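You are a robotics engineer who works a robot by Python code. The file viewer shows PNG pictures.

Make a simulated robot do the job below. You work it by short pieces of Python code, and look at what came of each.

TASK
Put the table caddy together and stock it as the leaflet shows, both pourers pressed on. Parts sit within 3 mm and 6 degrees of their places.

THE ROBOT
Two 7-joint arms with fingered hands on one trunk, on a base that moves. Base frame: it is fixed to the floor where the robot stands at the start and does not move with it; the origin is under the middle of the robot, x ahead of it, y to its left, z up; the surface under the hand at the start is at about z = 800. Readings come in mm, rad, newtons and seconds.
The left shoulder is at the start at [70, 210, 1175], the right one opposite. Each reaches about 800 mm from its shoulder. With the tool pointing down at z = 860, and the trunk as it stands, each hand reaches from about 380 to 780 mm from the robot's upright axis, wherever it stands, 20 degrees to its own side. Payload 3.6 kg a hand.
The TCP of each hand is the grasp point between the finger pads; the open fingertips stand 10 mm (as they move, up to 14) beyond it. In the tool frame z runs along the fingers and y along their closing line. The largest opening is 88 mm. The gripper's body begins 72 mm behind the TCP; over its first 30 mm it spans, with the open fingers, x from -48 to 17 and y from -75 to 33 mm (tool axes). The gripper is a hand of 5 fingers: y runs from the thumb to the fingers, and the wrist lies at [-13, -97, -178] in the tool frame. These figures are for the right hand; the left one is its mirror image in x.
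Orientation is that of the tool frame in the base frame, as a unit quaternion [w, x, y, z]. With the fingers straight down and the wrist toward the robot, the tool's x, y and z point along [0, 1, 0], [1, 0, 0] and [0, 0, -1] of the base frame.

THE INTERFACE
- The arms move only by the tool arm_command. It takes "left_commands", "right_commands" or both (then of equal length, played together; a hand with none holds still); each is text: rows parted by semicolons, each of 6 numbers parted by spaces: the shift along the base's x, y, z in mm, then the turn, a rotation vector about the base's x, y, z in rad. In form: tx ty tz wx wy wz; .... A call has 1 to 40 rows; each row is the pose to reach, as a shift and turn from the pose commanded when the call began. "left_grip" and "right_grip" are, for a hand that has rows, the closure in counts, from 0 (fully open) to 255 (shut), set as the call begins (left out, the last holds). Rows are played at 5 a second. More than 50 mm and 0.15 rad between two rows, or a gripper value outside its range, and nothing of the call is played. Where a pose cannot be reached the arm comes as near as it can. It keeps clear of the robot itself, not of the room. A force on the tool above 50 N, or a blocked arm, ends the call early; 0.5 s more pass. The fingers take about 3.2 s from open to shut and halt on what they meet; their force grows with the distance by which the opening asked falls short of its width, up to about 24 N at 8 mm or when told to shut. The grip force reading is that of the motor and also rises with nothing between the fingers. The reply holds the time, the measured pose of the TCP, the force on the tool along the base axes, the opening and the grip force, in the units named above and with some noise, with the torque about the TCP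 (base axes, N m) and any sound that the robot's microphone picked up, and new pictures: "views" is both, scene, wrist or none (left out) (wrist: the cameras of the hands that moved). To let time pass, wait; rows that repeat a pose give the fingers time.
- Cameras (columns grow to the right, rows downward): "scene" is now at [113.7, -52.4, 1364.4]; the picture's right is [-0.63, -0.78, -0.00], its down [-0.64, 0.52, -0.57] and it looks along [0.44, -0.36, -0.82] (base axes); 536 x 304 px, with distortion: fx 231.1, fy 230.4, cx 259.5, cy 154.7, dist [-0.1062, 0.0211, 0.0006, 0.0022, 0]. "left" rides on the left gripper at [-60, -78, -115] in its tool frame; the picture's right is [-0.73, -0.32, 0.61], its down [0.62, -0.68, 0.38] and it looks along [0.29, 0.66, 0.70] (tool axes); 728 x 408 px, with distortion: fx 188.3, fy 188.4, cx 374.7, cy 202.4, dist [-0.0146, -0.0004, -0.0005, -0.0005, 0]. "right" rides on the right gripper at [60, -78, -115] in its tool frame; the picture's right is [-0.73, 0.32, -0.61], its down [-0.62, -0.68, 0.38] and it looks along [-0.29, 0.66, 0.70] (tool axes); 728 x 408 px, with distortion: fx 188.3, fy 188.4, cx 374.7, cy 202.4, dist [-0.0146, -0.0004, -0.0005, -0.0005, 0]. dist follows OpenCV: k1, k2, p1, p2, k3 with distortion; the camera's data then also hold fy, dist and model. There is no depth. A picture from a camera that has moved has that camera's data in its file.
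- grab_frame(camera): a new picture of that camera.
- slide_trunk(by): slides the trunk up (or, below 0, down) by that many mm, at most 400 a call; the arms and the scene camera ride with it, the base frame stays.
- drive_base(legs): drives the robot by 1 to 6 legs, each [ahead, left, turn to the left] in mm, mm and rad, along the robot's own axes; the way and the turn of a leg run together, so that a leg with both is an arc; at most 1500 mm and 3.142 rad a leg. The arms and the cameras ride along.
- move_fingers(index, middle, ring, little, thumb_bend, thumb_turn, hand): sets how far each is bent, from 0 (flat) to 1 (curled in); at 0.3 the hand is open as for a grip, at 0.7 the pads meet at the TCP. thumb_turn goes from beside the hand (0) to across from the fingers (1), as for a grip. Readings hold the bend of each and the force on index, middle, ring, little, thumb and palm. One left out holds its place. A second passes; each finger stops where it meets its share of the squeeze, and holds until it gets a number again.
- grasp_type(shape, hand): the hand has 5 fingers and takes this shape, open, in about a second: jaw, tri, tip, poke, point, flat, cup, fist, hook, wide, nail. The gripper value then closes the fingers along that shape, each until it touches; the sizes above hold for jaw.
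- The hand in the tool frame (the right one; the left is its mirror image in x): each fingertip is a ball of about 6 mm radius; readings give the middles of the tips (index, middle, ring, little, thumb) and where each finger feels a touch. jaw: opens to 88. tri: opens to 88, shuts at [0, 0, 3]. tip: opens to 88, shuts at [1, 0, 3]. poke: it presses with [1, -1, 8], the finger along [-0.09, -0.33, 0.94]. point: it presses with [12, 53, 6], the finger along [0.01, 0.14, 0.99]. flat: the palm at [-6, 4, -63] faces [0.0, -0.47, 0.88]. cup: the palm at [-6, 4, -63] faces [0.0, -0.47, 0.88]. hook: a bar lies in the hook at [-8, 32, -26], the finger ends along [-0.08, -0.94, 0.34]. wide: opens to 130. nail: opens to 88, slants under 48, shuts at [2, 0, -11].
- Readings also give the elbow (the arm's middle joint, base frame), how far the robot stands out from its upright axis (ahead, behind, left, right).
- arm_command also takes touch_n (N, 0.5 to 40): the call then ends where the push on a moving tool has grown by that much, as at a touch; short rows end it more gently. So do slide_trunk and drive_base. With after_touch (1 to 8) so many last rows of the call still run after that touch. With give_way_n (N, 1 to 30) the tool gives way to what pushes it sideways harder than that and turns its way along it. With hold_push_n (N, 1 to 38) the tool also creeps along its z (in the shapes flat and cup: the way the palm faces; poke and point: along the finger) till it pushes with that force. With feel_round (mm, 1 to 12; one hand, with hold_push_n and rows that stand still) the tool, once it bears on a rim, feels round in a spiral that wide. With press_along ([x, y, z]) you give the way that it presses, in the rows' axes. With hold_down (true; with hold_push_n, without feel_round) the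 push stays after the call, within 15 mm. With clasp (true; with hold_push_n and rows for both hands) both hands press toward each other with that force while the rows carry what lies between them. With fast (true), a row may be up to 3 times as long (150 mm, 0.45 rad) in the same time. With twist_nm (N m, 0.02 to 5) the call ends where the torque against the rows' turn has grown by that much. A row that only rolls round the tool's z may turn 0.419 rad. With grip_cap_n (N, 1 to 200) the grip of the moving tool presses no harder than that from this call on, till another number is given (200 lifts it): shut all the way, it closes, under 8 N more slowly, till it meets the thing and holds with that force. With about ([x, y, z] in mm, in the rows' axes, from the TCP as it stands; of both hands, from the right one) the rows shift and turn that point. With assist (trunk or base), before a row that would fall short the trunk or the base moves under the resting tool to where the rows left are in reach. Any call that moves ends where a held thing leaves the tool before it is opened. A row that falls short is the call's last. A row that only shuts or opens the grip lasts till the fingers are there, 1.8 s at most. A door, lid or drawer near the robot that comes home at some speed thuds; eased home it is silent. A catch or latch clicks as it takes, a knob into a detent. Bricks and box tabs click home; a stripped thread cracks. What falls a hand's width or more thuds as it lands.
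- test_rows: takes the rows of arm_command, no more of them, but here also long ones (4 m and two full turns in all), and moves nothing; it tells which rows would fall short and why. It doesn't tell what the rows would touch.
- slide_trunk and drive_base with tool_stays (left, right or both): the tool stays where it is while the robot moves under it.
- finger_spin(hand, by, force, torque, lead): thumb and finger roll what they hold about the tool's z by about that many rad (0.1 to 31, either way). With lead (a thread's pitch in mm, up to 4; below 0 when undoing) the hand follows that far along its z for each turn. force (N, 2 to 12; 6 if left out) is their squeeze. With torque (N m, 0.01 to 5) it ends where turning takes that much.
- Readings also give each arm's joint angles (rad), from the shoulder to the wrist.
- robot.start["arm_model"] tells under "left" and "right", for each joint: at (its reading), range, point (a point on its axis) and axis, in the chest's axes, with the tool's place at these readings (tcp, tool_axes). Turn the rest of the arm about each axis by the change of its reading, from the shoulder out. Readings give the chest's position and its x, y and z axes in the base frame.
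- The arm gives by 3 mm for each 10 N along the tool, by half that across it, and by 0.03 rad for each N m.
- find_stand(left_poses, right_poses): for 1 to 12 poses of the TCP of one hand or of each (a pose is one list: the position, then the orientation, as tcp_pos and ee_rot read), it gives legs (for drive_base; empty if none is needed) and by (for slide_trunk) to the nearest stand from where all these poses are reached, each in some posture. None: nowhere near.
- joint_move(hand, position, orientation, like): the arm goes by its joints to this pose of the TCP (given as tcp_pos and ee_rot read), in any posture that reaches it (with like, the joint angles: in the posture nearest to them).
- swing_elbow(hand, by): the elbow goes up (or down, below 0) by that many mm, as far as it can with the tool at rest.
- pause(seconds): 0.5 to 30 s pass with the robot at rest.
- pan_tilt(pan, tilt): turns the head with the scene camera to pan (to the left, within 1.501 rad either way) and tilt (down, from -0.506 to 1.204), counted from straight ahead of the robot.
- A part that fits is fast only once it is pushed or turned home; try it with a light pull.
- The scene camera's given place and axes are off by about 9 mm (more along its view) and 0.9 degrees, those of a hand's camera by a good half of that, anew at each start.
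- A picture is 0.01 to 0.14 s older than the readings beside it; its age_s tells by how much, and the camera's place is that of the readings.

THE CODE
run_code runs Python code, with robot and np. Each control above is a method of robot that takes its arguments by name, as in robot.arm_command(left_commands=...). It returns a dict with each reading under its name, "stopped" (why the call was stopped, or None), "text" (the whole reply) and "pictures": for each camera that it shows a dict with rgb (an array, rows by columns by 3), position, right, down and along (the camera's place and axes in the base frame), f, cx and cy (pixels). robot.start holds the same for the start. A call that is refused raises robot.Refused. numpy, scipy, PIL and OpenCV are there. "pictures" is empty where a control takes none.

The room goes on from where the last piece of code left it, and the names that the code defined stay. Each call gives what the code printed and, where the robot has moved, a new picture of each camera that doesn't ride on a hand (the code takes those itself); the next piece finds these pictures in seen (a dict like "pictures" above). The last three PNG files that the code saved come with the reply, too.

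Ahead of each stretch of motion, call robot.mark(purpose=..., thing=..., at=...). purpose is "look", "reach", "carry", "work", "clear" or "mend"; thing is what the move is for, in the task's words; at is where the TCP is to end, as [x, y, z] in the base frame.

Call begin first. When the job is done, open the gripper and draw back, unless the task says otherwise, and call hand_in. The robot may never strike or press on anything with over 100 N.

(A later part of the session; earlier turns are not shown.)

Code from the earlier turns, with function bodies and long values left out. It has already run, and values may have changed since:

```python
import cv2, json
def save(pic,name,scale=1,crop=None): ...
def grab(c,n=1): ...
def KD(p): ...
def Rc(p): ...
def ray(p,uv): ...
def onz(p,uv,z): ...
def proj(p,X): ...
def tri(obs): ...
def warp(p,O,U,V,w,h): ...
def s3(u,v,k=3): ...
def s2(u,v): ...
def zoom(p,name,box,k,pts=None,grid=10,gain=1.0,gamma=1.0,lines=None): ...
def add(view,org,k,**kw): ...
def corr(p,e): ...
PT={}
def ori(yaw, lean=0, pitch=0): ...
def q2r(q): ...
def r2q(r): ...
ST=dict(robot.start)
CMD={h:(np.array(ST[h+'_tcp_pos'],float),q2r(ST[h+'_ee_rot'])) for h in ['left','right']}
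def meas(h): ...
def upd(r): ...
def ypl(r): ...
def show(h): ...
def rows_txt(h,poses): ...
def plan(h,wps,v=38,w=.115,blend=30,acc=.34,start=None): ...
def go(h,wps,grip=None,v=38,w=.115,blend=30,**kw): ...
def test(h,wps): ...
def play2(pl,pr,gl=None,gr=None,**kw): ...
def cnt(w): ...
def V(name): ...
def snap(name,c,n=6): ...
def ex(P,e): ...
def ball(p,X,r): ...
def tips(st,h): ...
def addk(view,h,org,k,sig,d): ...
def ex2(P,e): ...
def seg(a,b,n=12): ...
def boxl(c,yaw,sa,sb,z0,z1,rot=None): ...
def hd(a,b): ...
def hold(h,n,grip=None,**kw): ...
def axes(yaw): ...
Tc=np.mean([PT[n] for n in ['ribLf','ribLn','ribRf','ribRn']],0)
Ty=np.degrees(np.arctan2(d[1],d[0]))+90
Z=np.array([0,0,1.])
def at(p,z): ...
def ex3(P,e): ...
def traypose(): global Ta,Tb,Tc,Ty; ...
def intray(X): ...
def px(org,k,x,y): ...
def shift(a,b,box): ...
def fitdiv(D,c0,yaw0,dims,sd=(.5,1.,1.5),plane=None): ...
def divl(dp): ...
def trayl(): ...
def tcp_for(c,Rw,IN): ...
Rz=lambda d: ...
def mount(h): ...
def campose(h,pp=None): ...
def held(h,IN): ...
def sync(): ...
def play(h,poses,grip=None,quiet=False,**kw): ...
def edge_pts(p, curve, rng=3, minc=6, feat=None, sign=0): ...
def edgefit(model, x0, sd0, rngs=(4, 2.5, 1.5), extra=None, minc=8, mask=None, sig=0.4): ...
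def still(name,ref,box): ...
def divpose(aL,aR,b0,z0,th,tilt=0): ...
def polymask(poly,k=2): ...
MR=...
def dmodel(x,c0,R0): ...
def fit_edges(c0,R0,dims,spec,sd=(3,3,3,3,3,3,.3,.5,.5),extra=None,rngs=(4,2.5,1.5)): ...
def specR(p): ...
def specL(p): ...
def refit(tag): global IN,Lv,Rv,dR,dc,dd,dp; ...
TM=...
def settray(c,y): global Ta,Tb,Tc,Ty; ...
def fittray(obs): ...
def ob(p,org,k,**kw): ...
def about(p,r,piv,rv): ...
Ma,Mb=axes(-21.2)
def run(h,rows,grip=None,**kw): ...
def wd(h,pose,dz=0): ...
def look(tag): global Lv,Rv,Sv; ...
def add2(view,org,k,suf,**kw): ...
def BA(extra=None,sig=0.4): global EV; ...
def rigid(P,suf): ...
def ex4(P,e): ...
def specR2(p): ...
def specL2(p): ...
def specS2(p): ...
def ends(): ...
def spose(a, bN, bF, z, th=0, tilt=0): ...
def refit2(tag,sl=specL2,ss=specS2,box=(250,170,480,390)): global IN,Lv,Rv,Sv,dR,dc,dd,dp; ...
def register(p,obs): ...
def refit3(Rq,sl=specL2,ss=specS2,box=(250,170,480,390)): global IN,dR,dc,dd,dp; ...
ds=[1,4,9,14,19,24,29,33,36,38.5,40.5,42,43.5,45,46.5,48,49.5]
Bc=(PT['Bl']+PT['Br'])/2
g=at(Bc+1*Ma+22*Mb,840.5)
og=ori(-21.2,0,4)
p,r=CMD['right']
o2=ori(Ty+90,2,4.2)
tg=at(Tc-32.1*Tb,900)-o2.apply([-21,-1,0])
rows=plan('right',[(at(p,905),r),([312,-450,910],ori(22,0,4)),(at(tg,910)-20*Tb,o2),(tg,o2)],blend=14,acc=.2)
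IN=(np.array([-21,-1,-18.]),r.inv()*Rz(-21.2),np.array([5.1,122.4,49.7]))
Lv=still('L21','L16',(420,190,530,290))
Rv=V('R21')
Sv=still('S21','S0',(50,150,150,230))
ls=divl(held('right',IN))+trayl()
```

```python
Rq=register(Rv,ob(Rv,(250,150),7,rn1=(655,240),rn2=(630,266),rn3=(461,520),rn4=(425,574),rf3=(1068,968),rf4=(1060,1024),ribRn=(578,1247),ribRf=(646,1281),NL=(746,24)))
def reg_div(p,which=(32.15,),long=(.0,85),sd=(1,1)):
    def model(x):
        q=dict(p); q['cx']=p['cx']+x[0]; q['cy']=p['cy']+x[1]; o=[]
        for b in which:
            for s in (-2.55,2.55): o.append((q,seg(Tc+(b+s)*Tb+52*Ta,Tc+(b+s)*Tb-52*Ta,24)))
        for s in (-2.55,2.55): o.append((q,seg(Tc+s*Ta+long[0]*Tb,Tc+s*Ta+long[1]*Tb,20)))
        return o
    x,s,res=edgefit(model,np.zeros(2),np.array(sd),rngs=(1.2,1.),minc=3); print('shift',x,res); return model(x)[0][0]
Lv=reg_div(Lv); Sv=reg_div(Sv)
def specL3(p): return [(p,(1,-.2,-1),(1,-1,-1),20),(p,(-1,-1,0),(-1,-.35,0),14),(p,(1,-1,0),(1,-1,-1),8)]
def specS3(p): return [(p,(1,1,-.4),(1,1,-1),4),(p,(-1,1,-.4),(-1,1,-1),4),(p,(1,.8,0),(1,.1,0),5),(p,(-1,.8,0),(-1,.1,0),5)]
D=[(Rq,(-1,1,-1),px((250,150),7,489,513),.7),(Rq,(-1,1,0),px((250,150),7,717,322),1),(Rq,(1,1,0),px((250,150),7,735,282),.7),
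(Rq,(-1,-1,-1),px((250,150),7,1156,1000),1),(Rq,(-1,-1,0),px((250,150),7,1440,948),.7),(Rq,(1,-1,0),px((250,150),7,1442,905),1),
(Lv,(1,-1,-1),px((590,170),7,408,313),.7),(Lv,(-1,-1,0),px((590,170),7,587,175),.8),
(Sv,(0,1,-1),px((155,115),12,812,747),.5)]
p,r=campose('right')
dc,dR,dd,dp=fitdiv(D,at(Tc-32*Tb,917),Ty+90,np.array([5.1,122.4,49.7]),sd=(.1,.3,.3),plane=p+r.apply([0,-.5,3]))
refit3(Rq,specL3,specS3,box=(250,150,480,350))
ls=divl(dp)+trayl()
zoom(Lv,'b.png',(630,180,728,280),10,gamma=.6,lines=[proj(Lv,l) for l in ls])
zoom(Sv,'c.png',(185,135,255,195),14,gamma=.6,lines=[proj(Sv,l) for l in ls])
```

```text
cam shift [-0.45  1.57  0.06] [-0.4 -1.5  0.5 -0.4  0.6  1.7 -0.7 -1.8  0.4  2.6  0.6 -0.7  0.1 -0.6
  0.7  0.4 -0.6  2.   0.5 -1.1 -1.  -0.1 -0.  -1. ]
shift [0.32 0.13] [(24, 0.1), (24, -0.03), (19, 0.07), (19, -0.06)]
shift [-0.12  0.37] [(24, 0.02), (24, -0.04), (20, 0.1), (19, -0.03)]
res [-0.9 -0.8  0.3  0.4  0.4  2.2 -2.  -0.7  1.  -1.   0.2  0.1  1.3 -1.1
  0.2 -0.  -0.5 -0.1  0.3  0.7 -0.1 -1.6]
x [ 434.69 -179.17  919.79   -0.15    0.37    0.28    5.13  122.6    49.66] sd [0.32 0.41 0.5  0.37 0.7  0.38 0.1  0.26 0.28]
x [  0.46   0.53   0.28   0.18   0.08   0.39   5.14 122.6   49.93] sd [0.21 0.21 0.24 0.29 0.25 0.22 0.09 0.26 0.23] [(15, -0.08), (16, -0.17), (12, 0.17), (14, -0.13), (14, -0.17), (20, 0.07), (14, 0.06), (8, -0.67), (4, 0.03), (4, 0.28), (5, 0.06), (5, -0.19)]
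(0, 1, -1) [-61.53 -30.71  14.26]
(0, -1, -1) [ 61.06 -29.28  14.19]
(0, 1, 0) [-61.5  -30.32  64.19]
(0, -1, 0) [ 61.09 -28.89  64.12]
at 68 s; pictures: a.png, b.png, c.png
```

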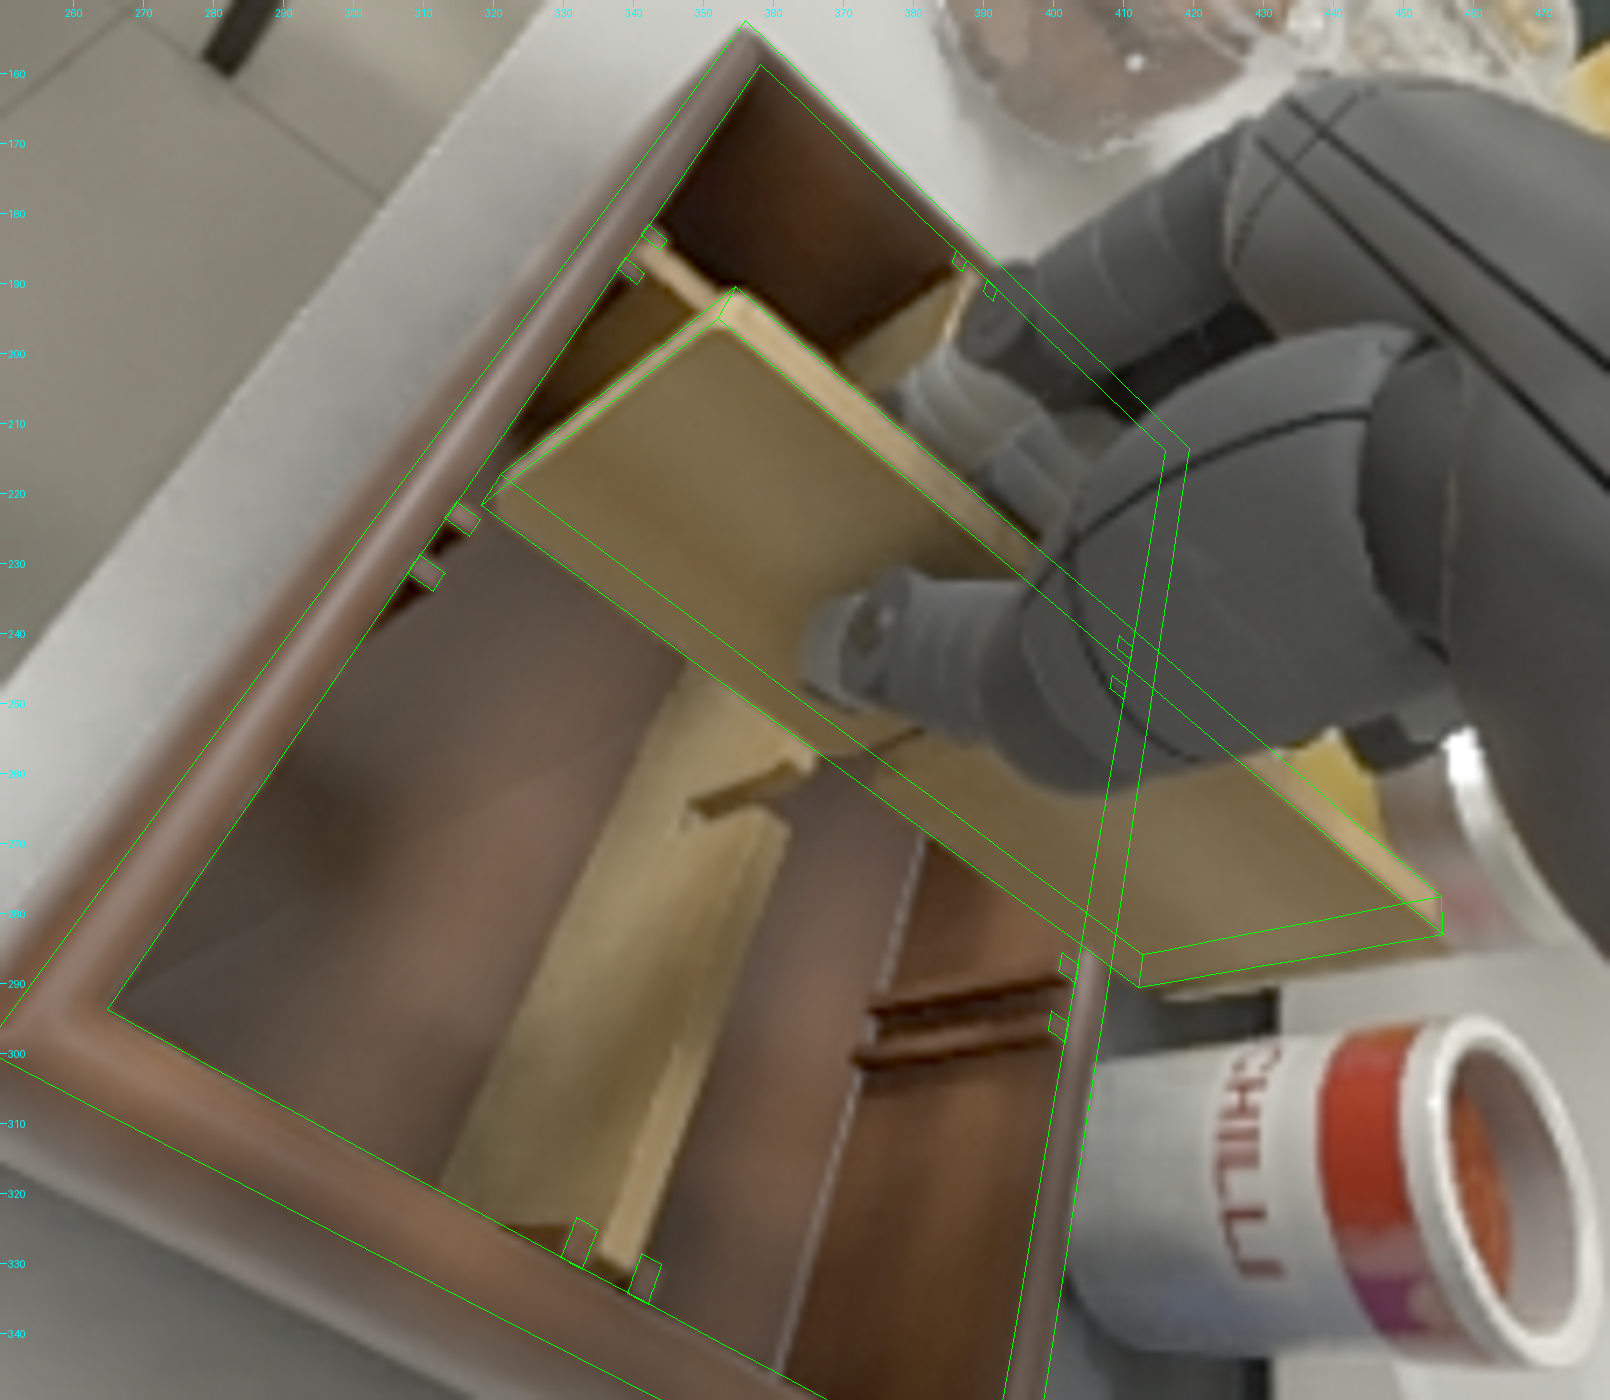

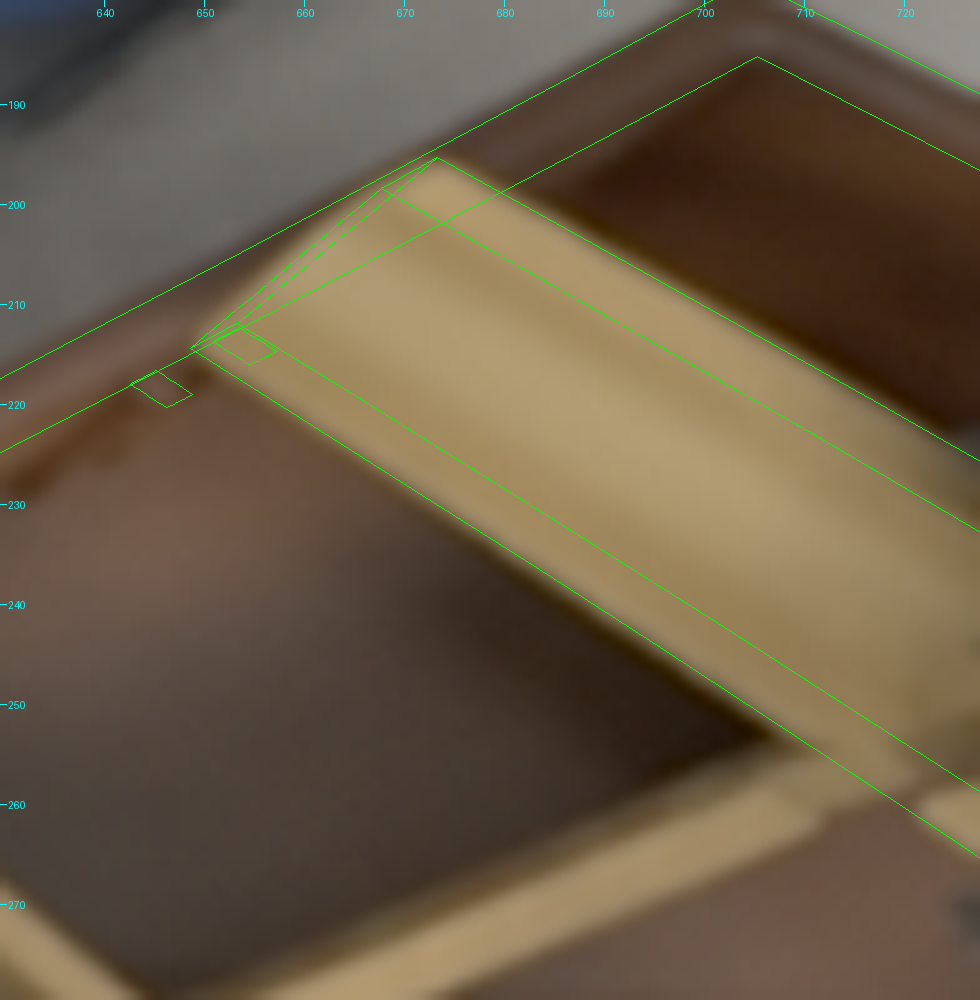

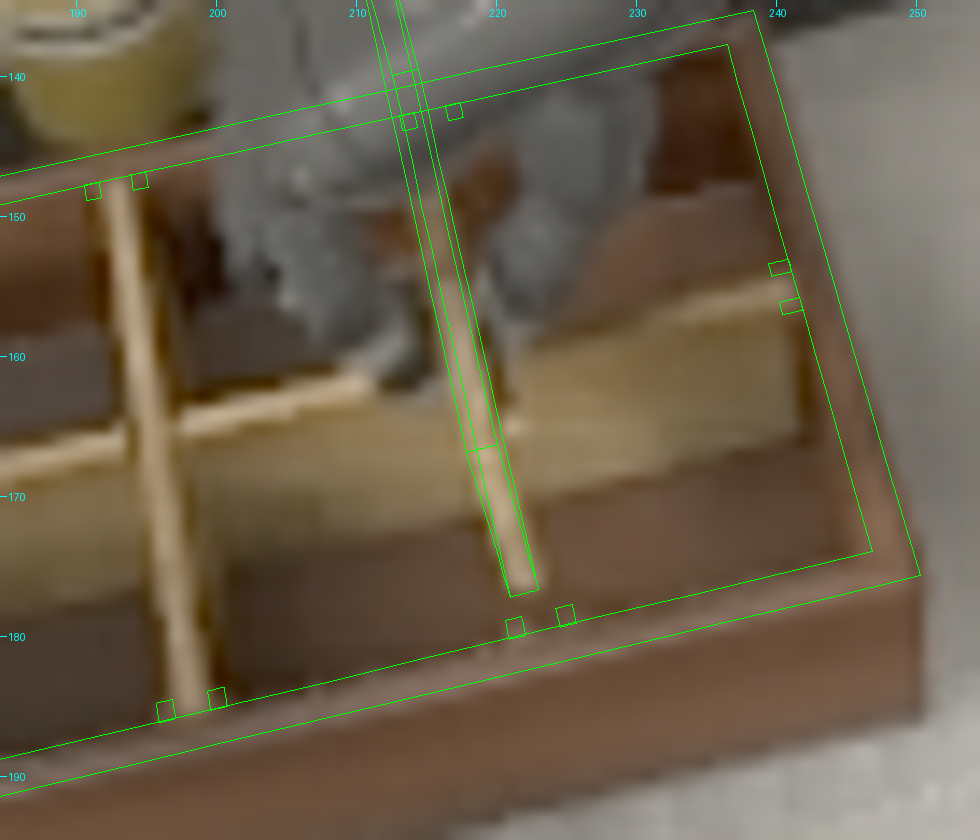

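```python
rows=[spose(0,-31.4,-30.7,9,.1,.4),spose(0,-32.1,-32.1,4.5,.3,.4),spose(0,-32.1,-32.1,2.5,.3,.4)]
run('right',rows)
snap('R22','right'); snap('L22','left'); snap('S22','scene')
Lv=reg_div(still('L22','L16',(420,190,530,290))); Rv=V('R22'); Rv['mask']=MR; Sv=reg_div(still('S22','S0',(50,150,150,230)))
# register by the rib patches of the previous, registered view
def track(ref,new,names,half=5):
    out=[]
    for n in names:
        X=Tc+1.002*(TM[n][0]*Ta+TM[n][1]*Tb); N=int(half*8)
        A=warp(ref,X-half*Ta-half*Tb,Ta/4,Tb/4,N+1,N+1).astype(np.float32)
        B=warp(new,X-(half+3)*Ta-(half+3)*Tb,Ta/4,Tb/4,N+25,N+25).astype(np.float32)
        m=cv2.matchTemplate(B,A,cv2.TM_CCOEFF_NORMED); j,i=np.unravel_index(m.argmax(),m.shape)
        print(n,(i-12)/4,(j-12)/4,round(float(m.max()),2),end='; ')
        if m.max()>.8: out.append((new,n,proj(new,X+(i-12)/4*Ta+(j-12)/4*Tb)))
    print(); return out
Rq21=Rq
Rq=register(Rv,track(Rq21,Rv,['rn1','rn2','rn4','rf4','ribRn','ribRf','NL']))
p,r=campose('right'); dc,dR=p+r.apply(IN[0]),r*IN[1]
refit3(Rq,specL3,specS3,box=(250,150,480,350))
ls=divl(dp)+trayl()
zoom(Lv,'b.png',(630,180,728,280),10,gamma=.6,lines=[proj(Lv,l) for l in ls])
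zoom(Sv,'c.png',(185,135,255,195),14,gamma=.6,lines=[proj(Sv,l) for l in ls])
```

```text
right t 69.4 pos [ 414.85 -174.22  887.89] ypl [65.9   1.71  4.48] F [0.2, -0.8, -0.1] None T [-0.01, -0.02, -0.03] w 0.1 ff [11.7, 11.7, 0.0, 0.0, 23.3, 0.1] elbow [189.8, -492.2, 1140.5] stopped None
shift [0.31 0.12] [(24, 0.04), (24, -0.03), (19, 0.06), (19, -0.06)]
shift [-0.08  0.36] [(24, 0.01), (24, 0.01), (20, 0.09), (19, -0.03)]
rn1 -1.0 -1.25 0.99; rn2 -0.75 -1.0 0.98; rn4 -0.75 -1.5 0.91; rf4 0.5 -3.0 0.77; ribRn -0.25 -1.0 0.98; ribRf -0.25 -1.0 0.99; NL -0.75 -1.5 0.99; 
cam shift [ 0.92  0.85 -0.22] [ 0.5 -0.3  1.1 -0.3  0.7  1.1  0.6  0.4 -0.3  0.4  1.3 -0.7 -0.7  0.1
 -0.5  0.  -0.1 -0.3]
x [ -0.04  -1.44  -0.24  -0.11   0.07  -0.02   5.14 122.57  49.91] sd [0.22 0.18 0.24 0.29 0.25 0.22 0.09 0.23 0.23] [(16, 0.04), (16, -0.12), (12, 0.1), (14, -0.05), (14, -0.05), (20, 0.11), (14, 0.05), (8, -0.33), (4, 0.21), (4, 0.33), (5, 0.02), (5, -0.61)]
(0, 1, -1) [-60.98 -32.76   2.01]
(0, -1, -1) [ 61.6  -32.6    1.95]
(0, 1, 0) [-60.95 -32.33  51.92]
(0, -1, 0) [ 61.62 -32.17  51.86]
at 69 s; pictures: scene, a.png, b.png, c.png
```

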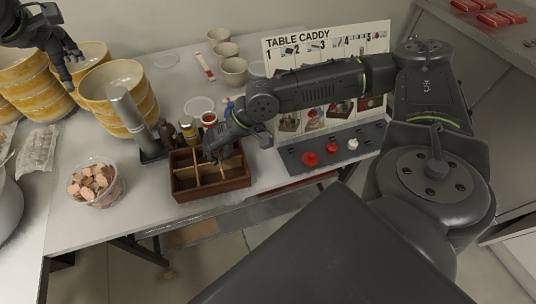

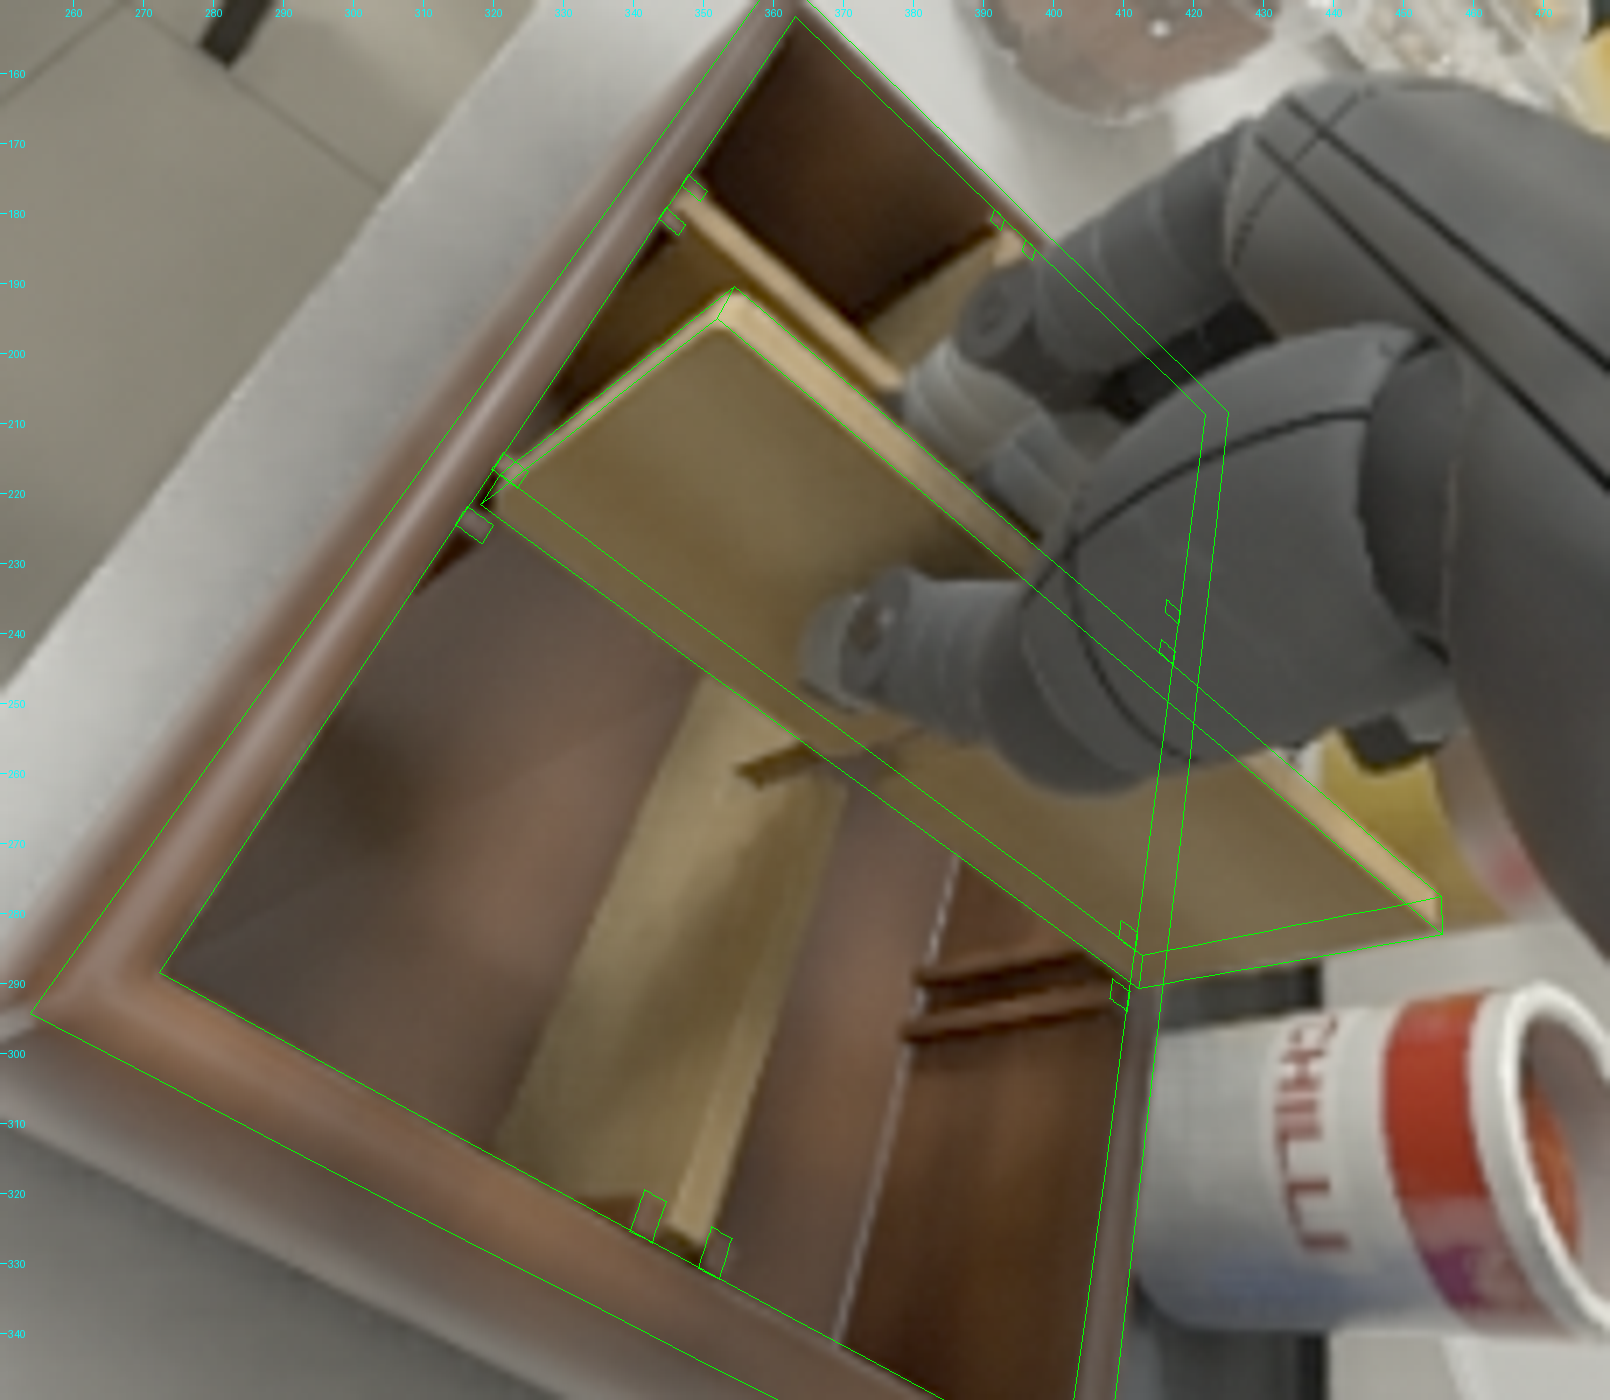

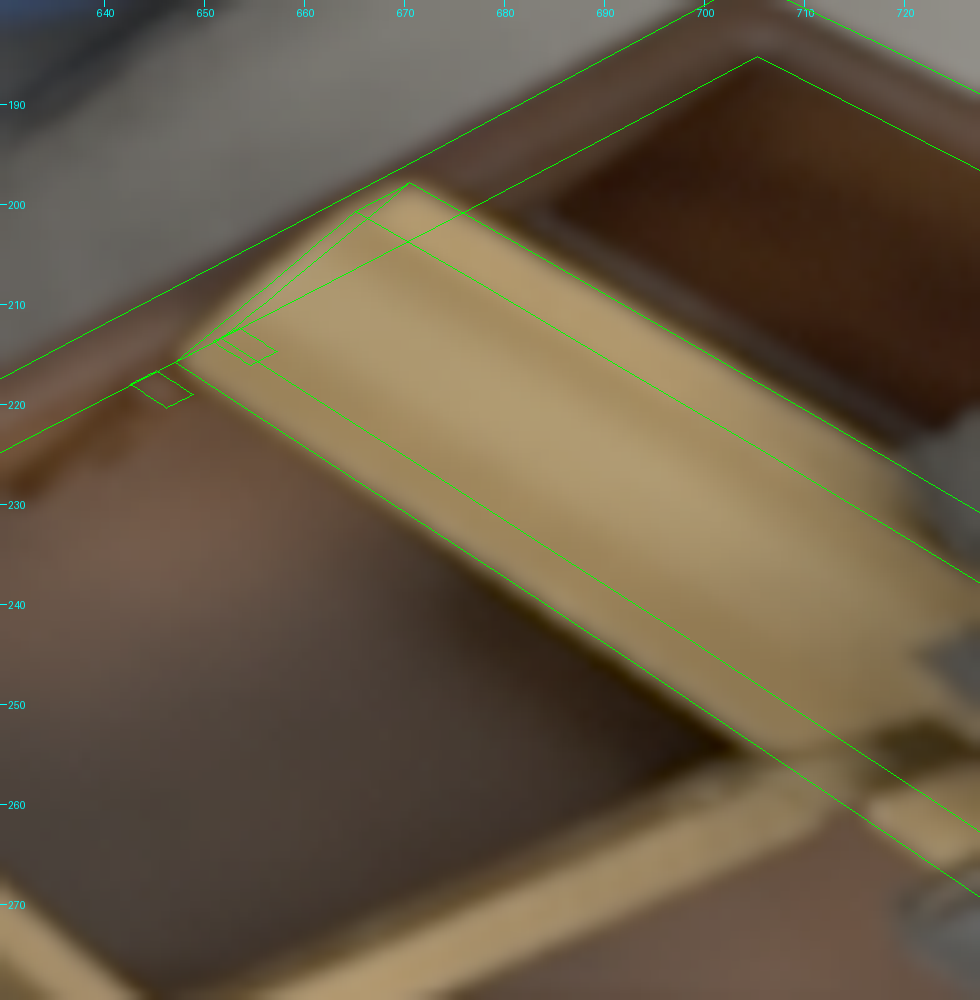

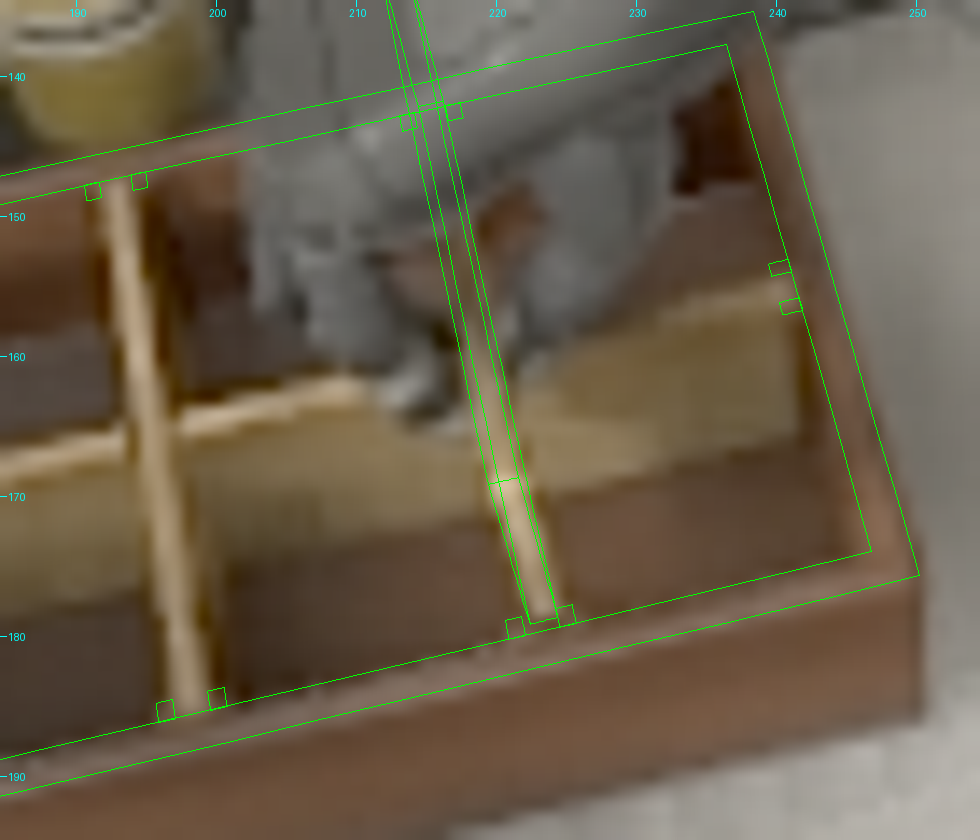

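```python
sync(); p,r=CMD['right']
run('right',[(p-d*Z+.55*Tb,r) for d in (.4,1.5,3,5.5,9)],touch_n=4)
snap('R23','right'); snap('L23','left'); snap('S23','scene')
Lv=reg_div(still('L23','L16',(420,190,530,290))); Rv=V('R23'); Rv['mask']=MR; Sv=reg_div(still('S23','S0',(50,150,150,230)))
Rq=register(Rv,track(Rq21,Rv,['rn1','rn2','ribRn','ribRf','NL']))
dc=dc-9*Z+.55*Tb
refit3(Rq,specL3,specS3,box=(250,150,480,350))
zoom(Rv,'c.png',(290,185,460,320),8,gamma=.55)
```

```text
right t 70.9 pos [ 415.42 -172.85  879.9 ] ypl [66.02  1.74  4.53] F [0.6, -0.9, -0.1] None T [0.02, 0.0, -0.01] w 0.1 ff [11.8, 11.8, 0.1, 0.0, 23.9, 0.1] elbow [194.1, -489.1, 1135.5] stopped None
shift [ 0.13 -0.06] [(24, 0.09), (24, -0.03), (19, 0.0), (20, 0.0)]
shift [-0.13  0.25] [(24, 0.02), (24, -0.04), (19, 0.12), (19, -0.13)]
rn1 -0.75 -0.5 0.99; rn2 -0.75 -0.25 0.99; ribRn 0.5 -0.5 0.95; ribRf 0.75 -0.5 0.97; NL -0.5 -0.5 1.0; 
cam shift [ 0.54  0.62 -1.  ] [-0.3  0.1  1.3 -0.1  1.   1.8  1.1 -0.   0.9  0.6 -0.4  0.2 -1.  -0.4
 -0.1 -0.5]
x [  0.55   0.27   0.61  -0.56   0.05  -0.09   5.14 122.67  49.81] sd [0.23 0.2  0.25 0.3  0.25 0.23 0.09 0.24 0.23] [(12, -0.04), (20, -0.0), (12, 0.22), (14, -0.21), (14, 0.13), (20, 0.02), (14, -0.01), (8, -0.34), (4, 0.11), (4, 0.3), (5, 0.01), (5, -0.25)]
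(0, 1, -1) [-60.82 -31.6   -6.88]
(0, -1, -1) [ 61.85 -31.63  -5.75]
(0, 1, 0) [-61.27 -31.13  42.93]
(0, -1, 0) [ 61.39 -31.16  44.06]
at 71 s; pictures: scene, a.png, c.png
```

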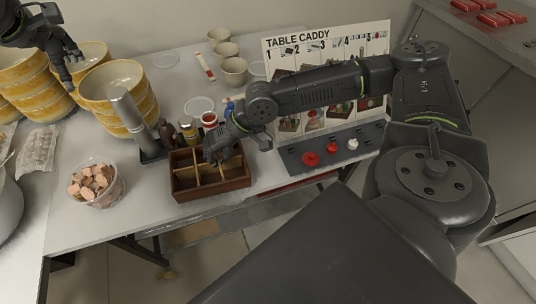

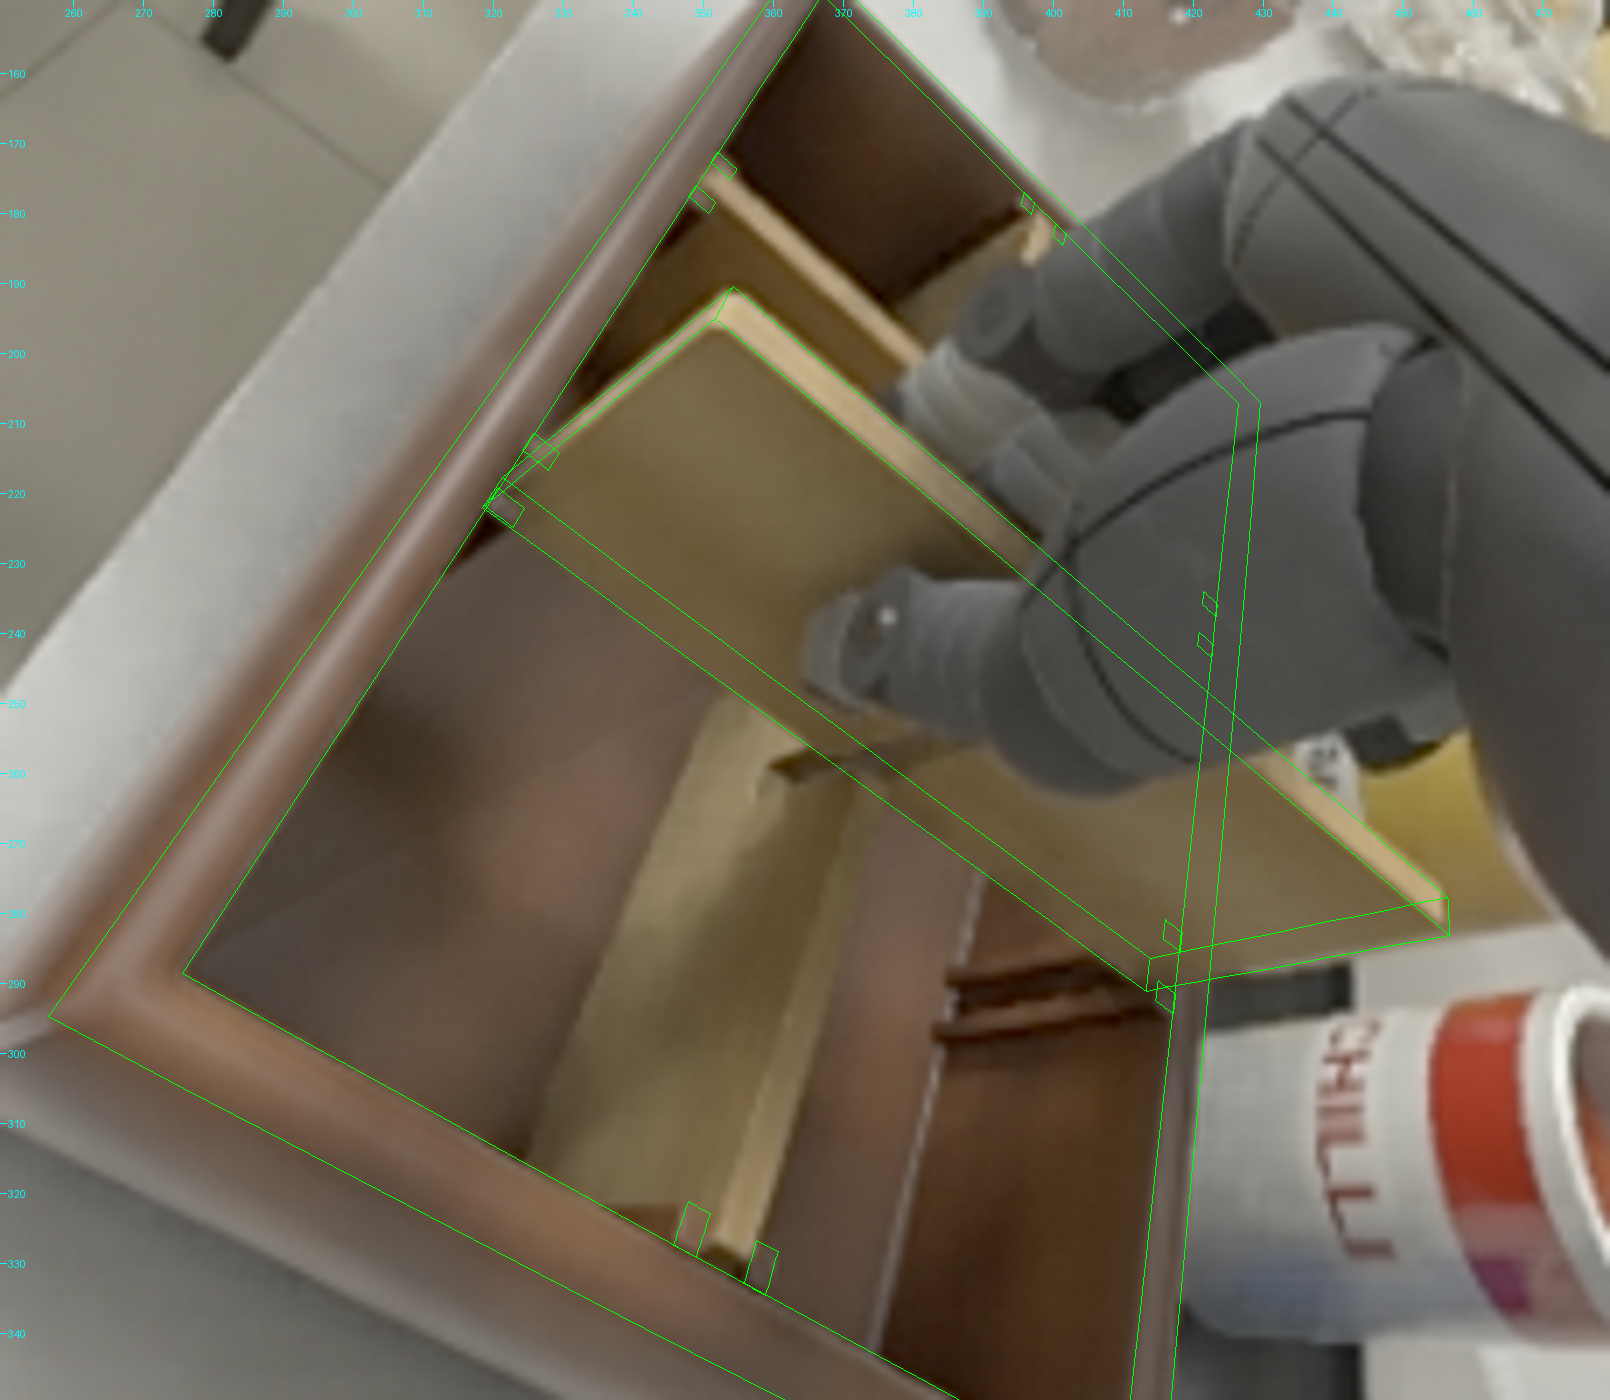

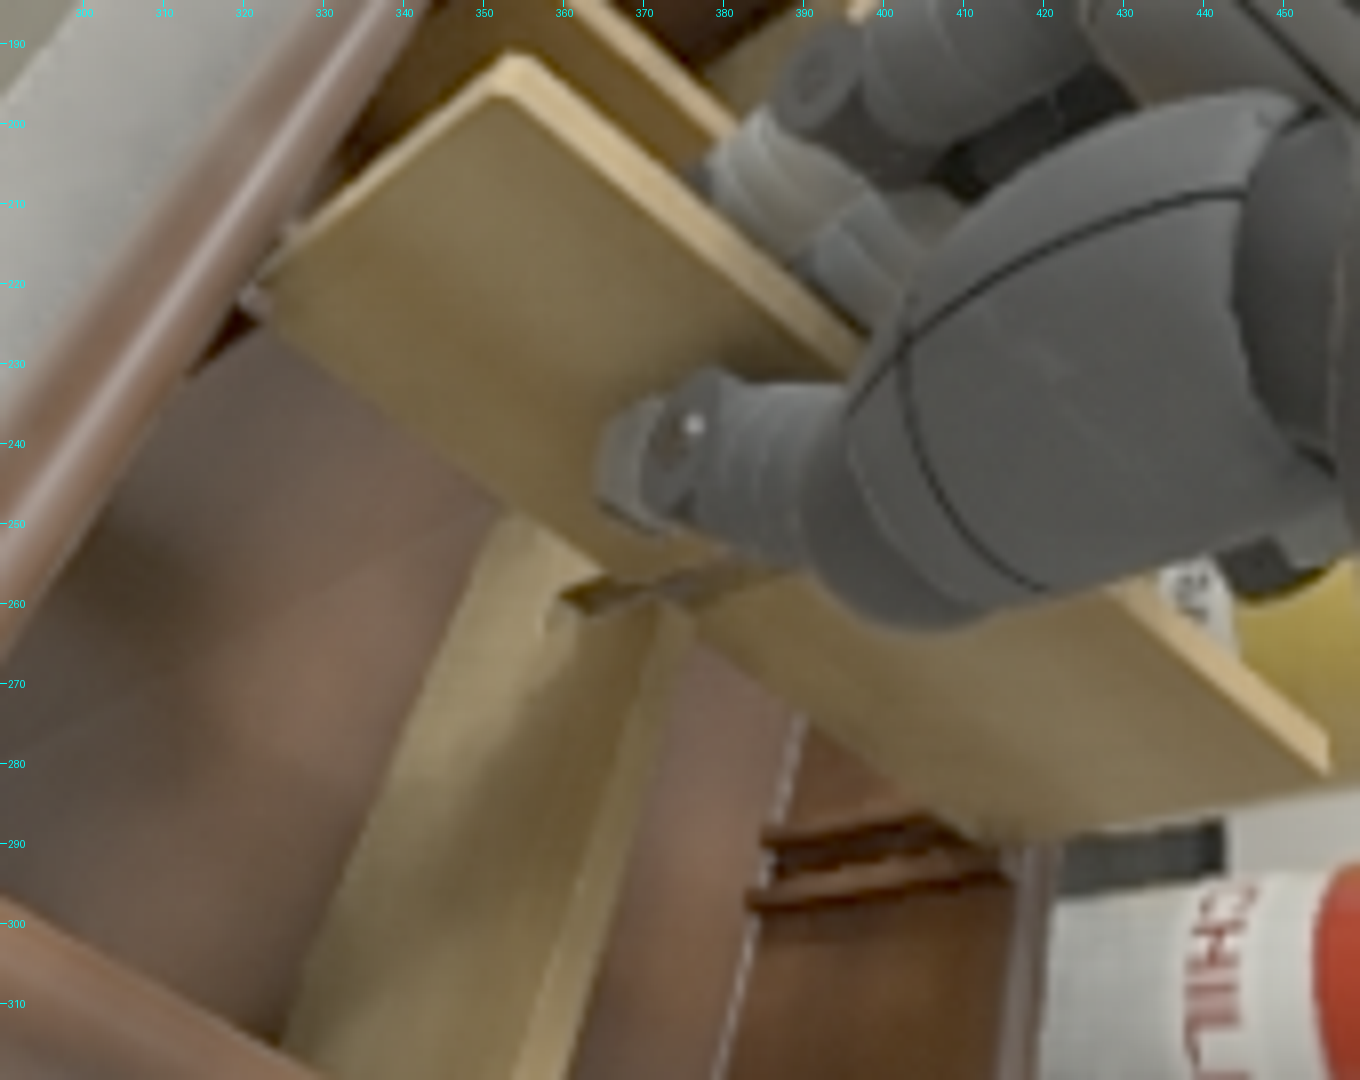

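```python
sync(); p,r=CMD['right']
robot.mark(purpose='work',thing='short divider',at=list(map(float,p-43*Z)))
ds=[1,4,9,14,19,24,29,33,36,38.5,40.5,42,43.5,45,46.5,48,49.5]
run('right',[(p-d*Z-.3*Tb,r) for d in ds],touch_n=6); print(intray(CMD['right'][0]),intray(p))
dp=held('right',IN); ends()
look('24')
zoom(Rv,'a.png',(250,120,520,390),5,gamma=.6)
zoom(Lv,'b.png',(525,170,728,390),5,gamma=.6)
```

```text
right t 74.6 pos [ 415.47 -172.24  837.7 ] ypl [65.98  1.75  4.53] F [-0.2, -0.3, 0.5] None T [0.02, 0.01, -0.01] w 0.1 ff [12.0, 12.3, 0.1, 0.0, 24.4, 0.0] elbow [199.7, -484.5, 1121.1] stopped stopped in row 16 (right hand): the force on the tool changed by as much as was asked; the commanded pose now lies on the row's line, as far along as the tool got
   >> stopped in row 16 (right hand): the force on the tool changed by as much as was asked; the commanded pose now lies on the row's line, as far along as the tool got
[-20.06 -31.37 -18.22] [-19.87 -31.95  23.98]
(0, 1, -1) [-61.01 -30.99 -49.08]
(0, -1, -1) [ 61.66 -31.12 -47.93]
(0, 1, 0) [-61.47 -30.51   0.72]
(0, -1, 0) [ 61.19 -30.64   1.87]
at 75 s; pictures: scene, a.png, b.png
```

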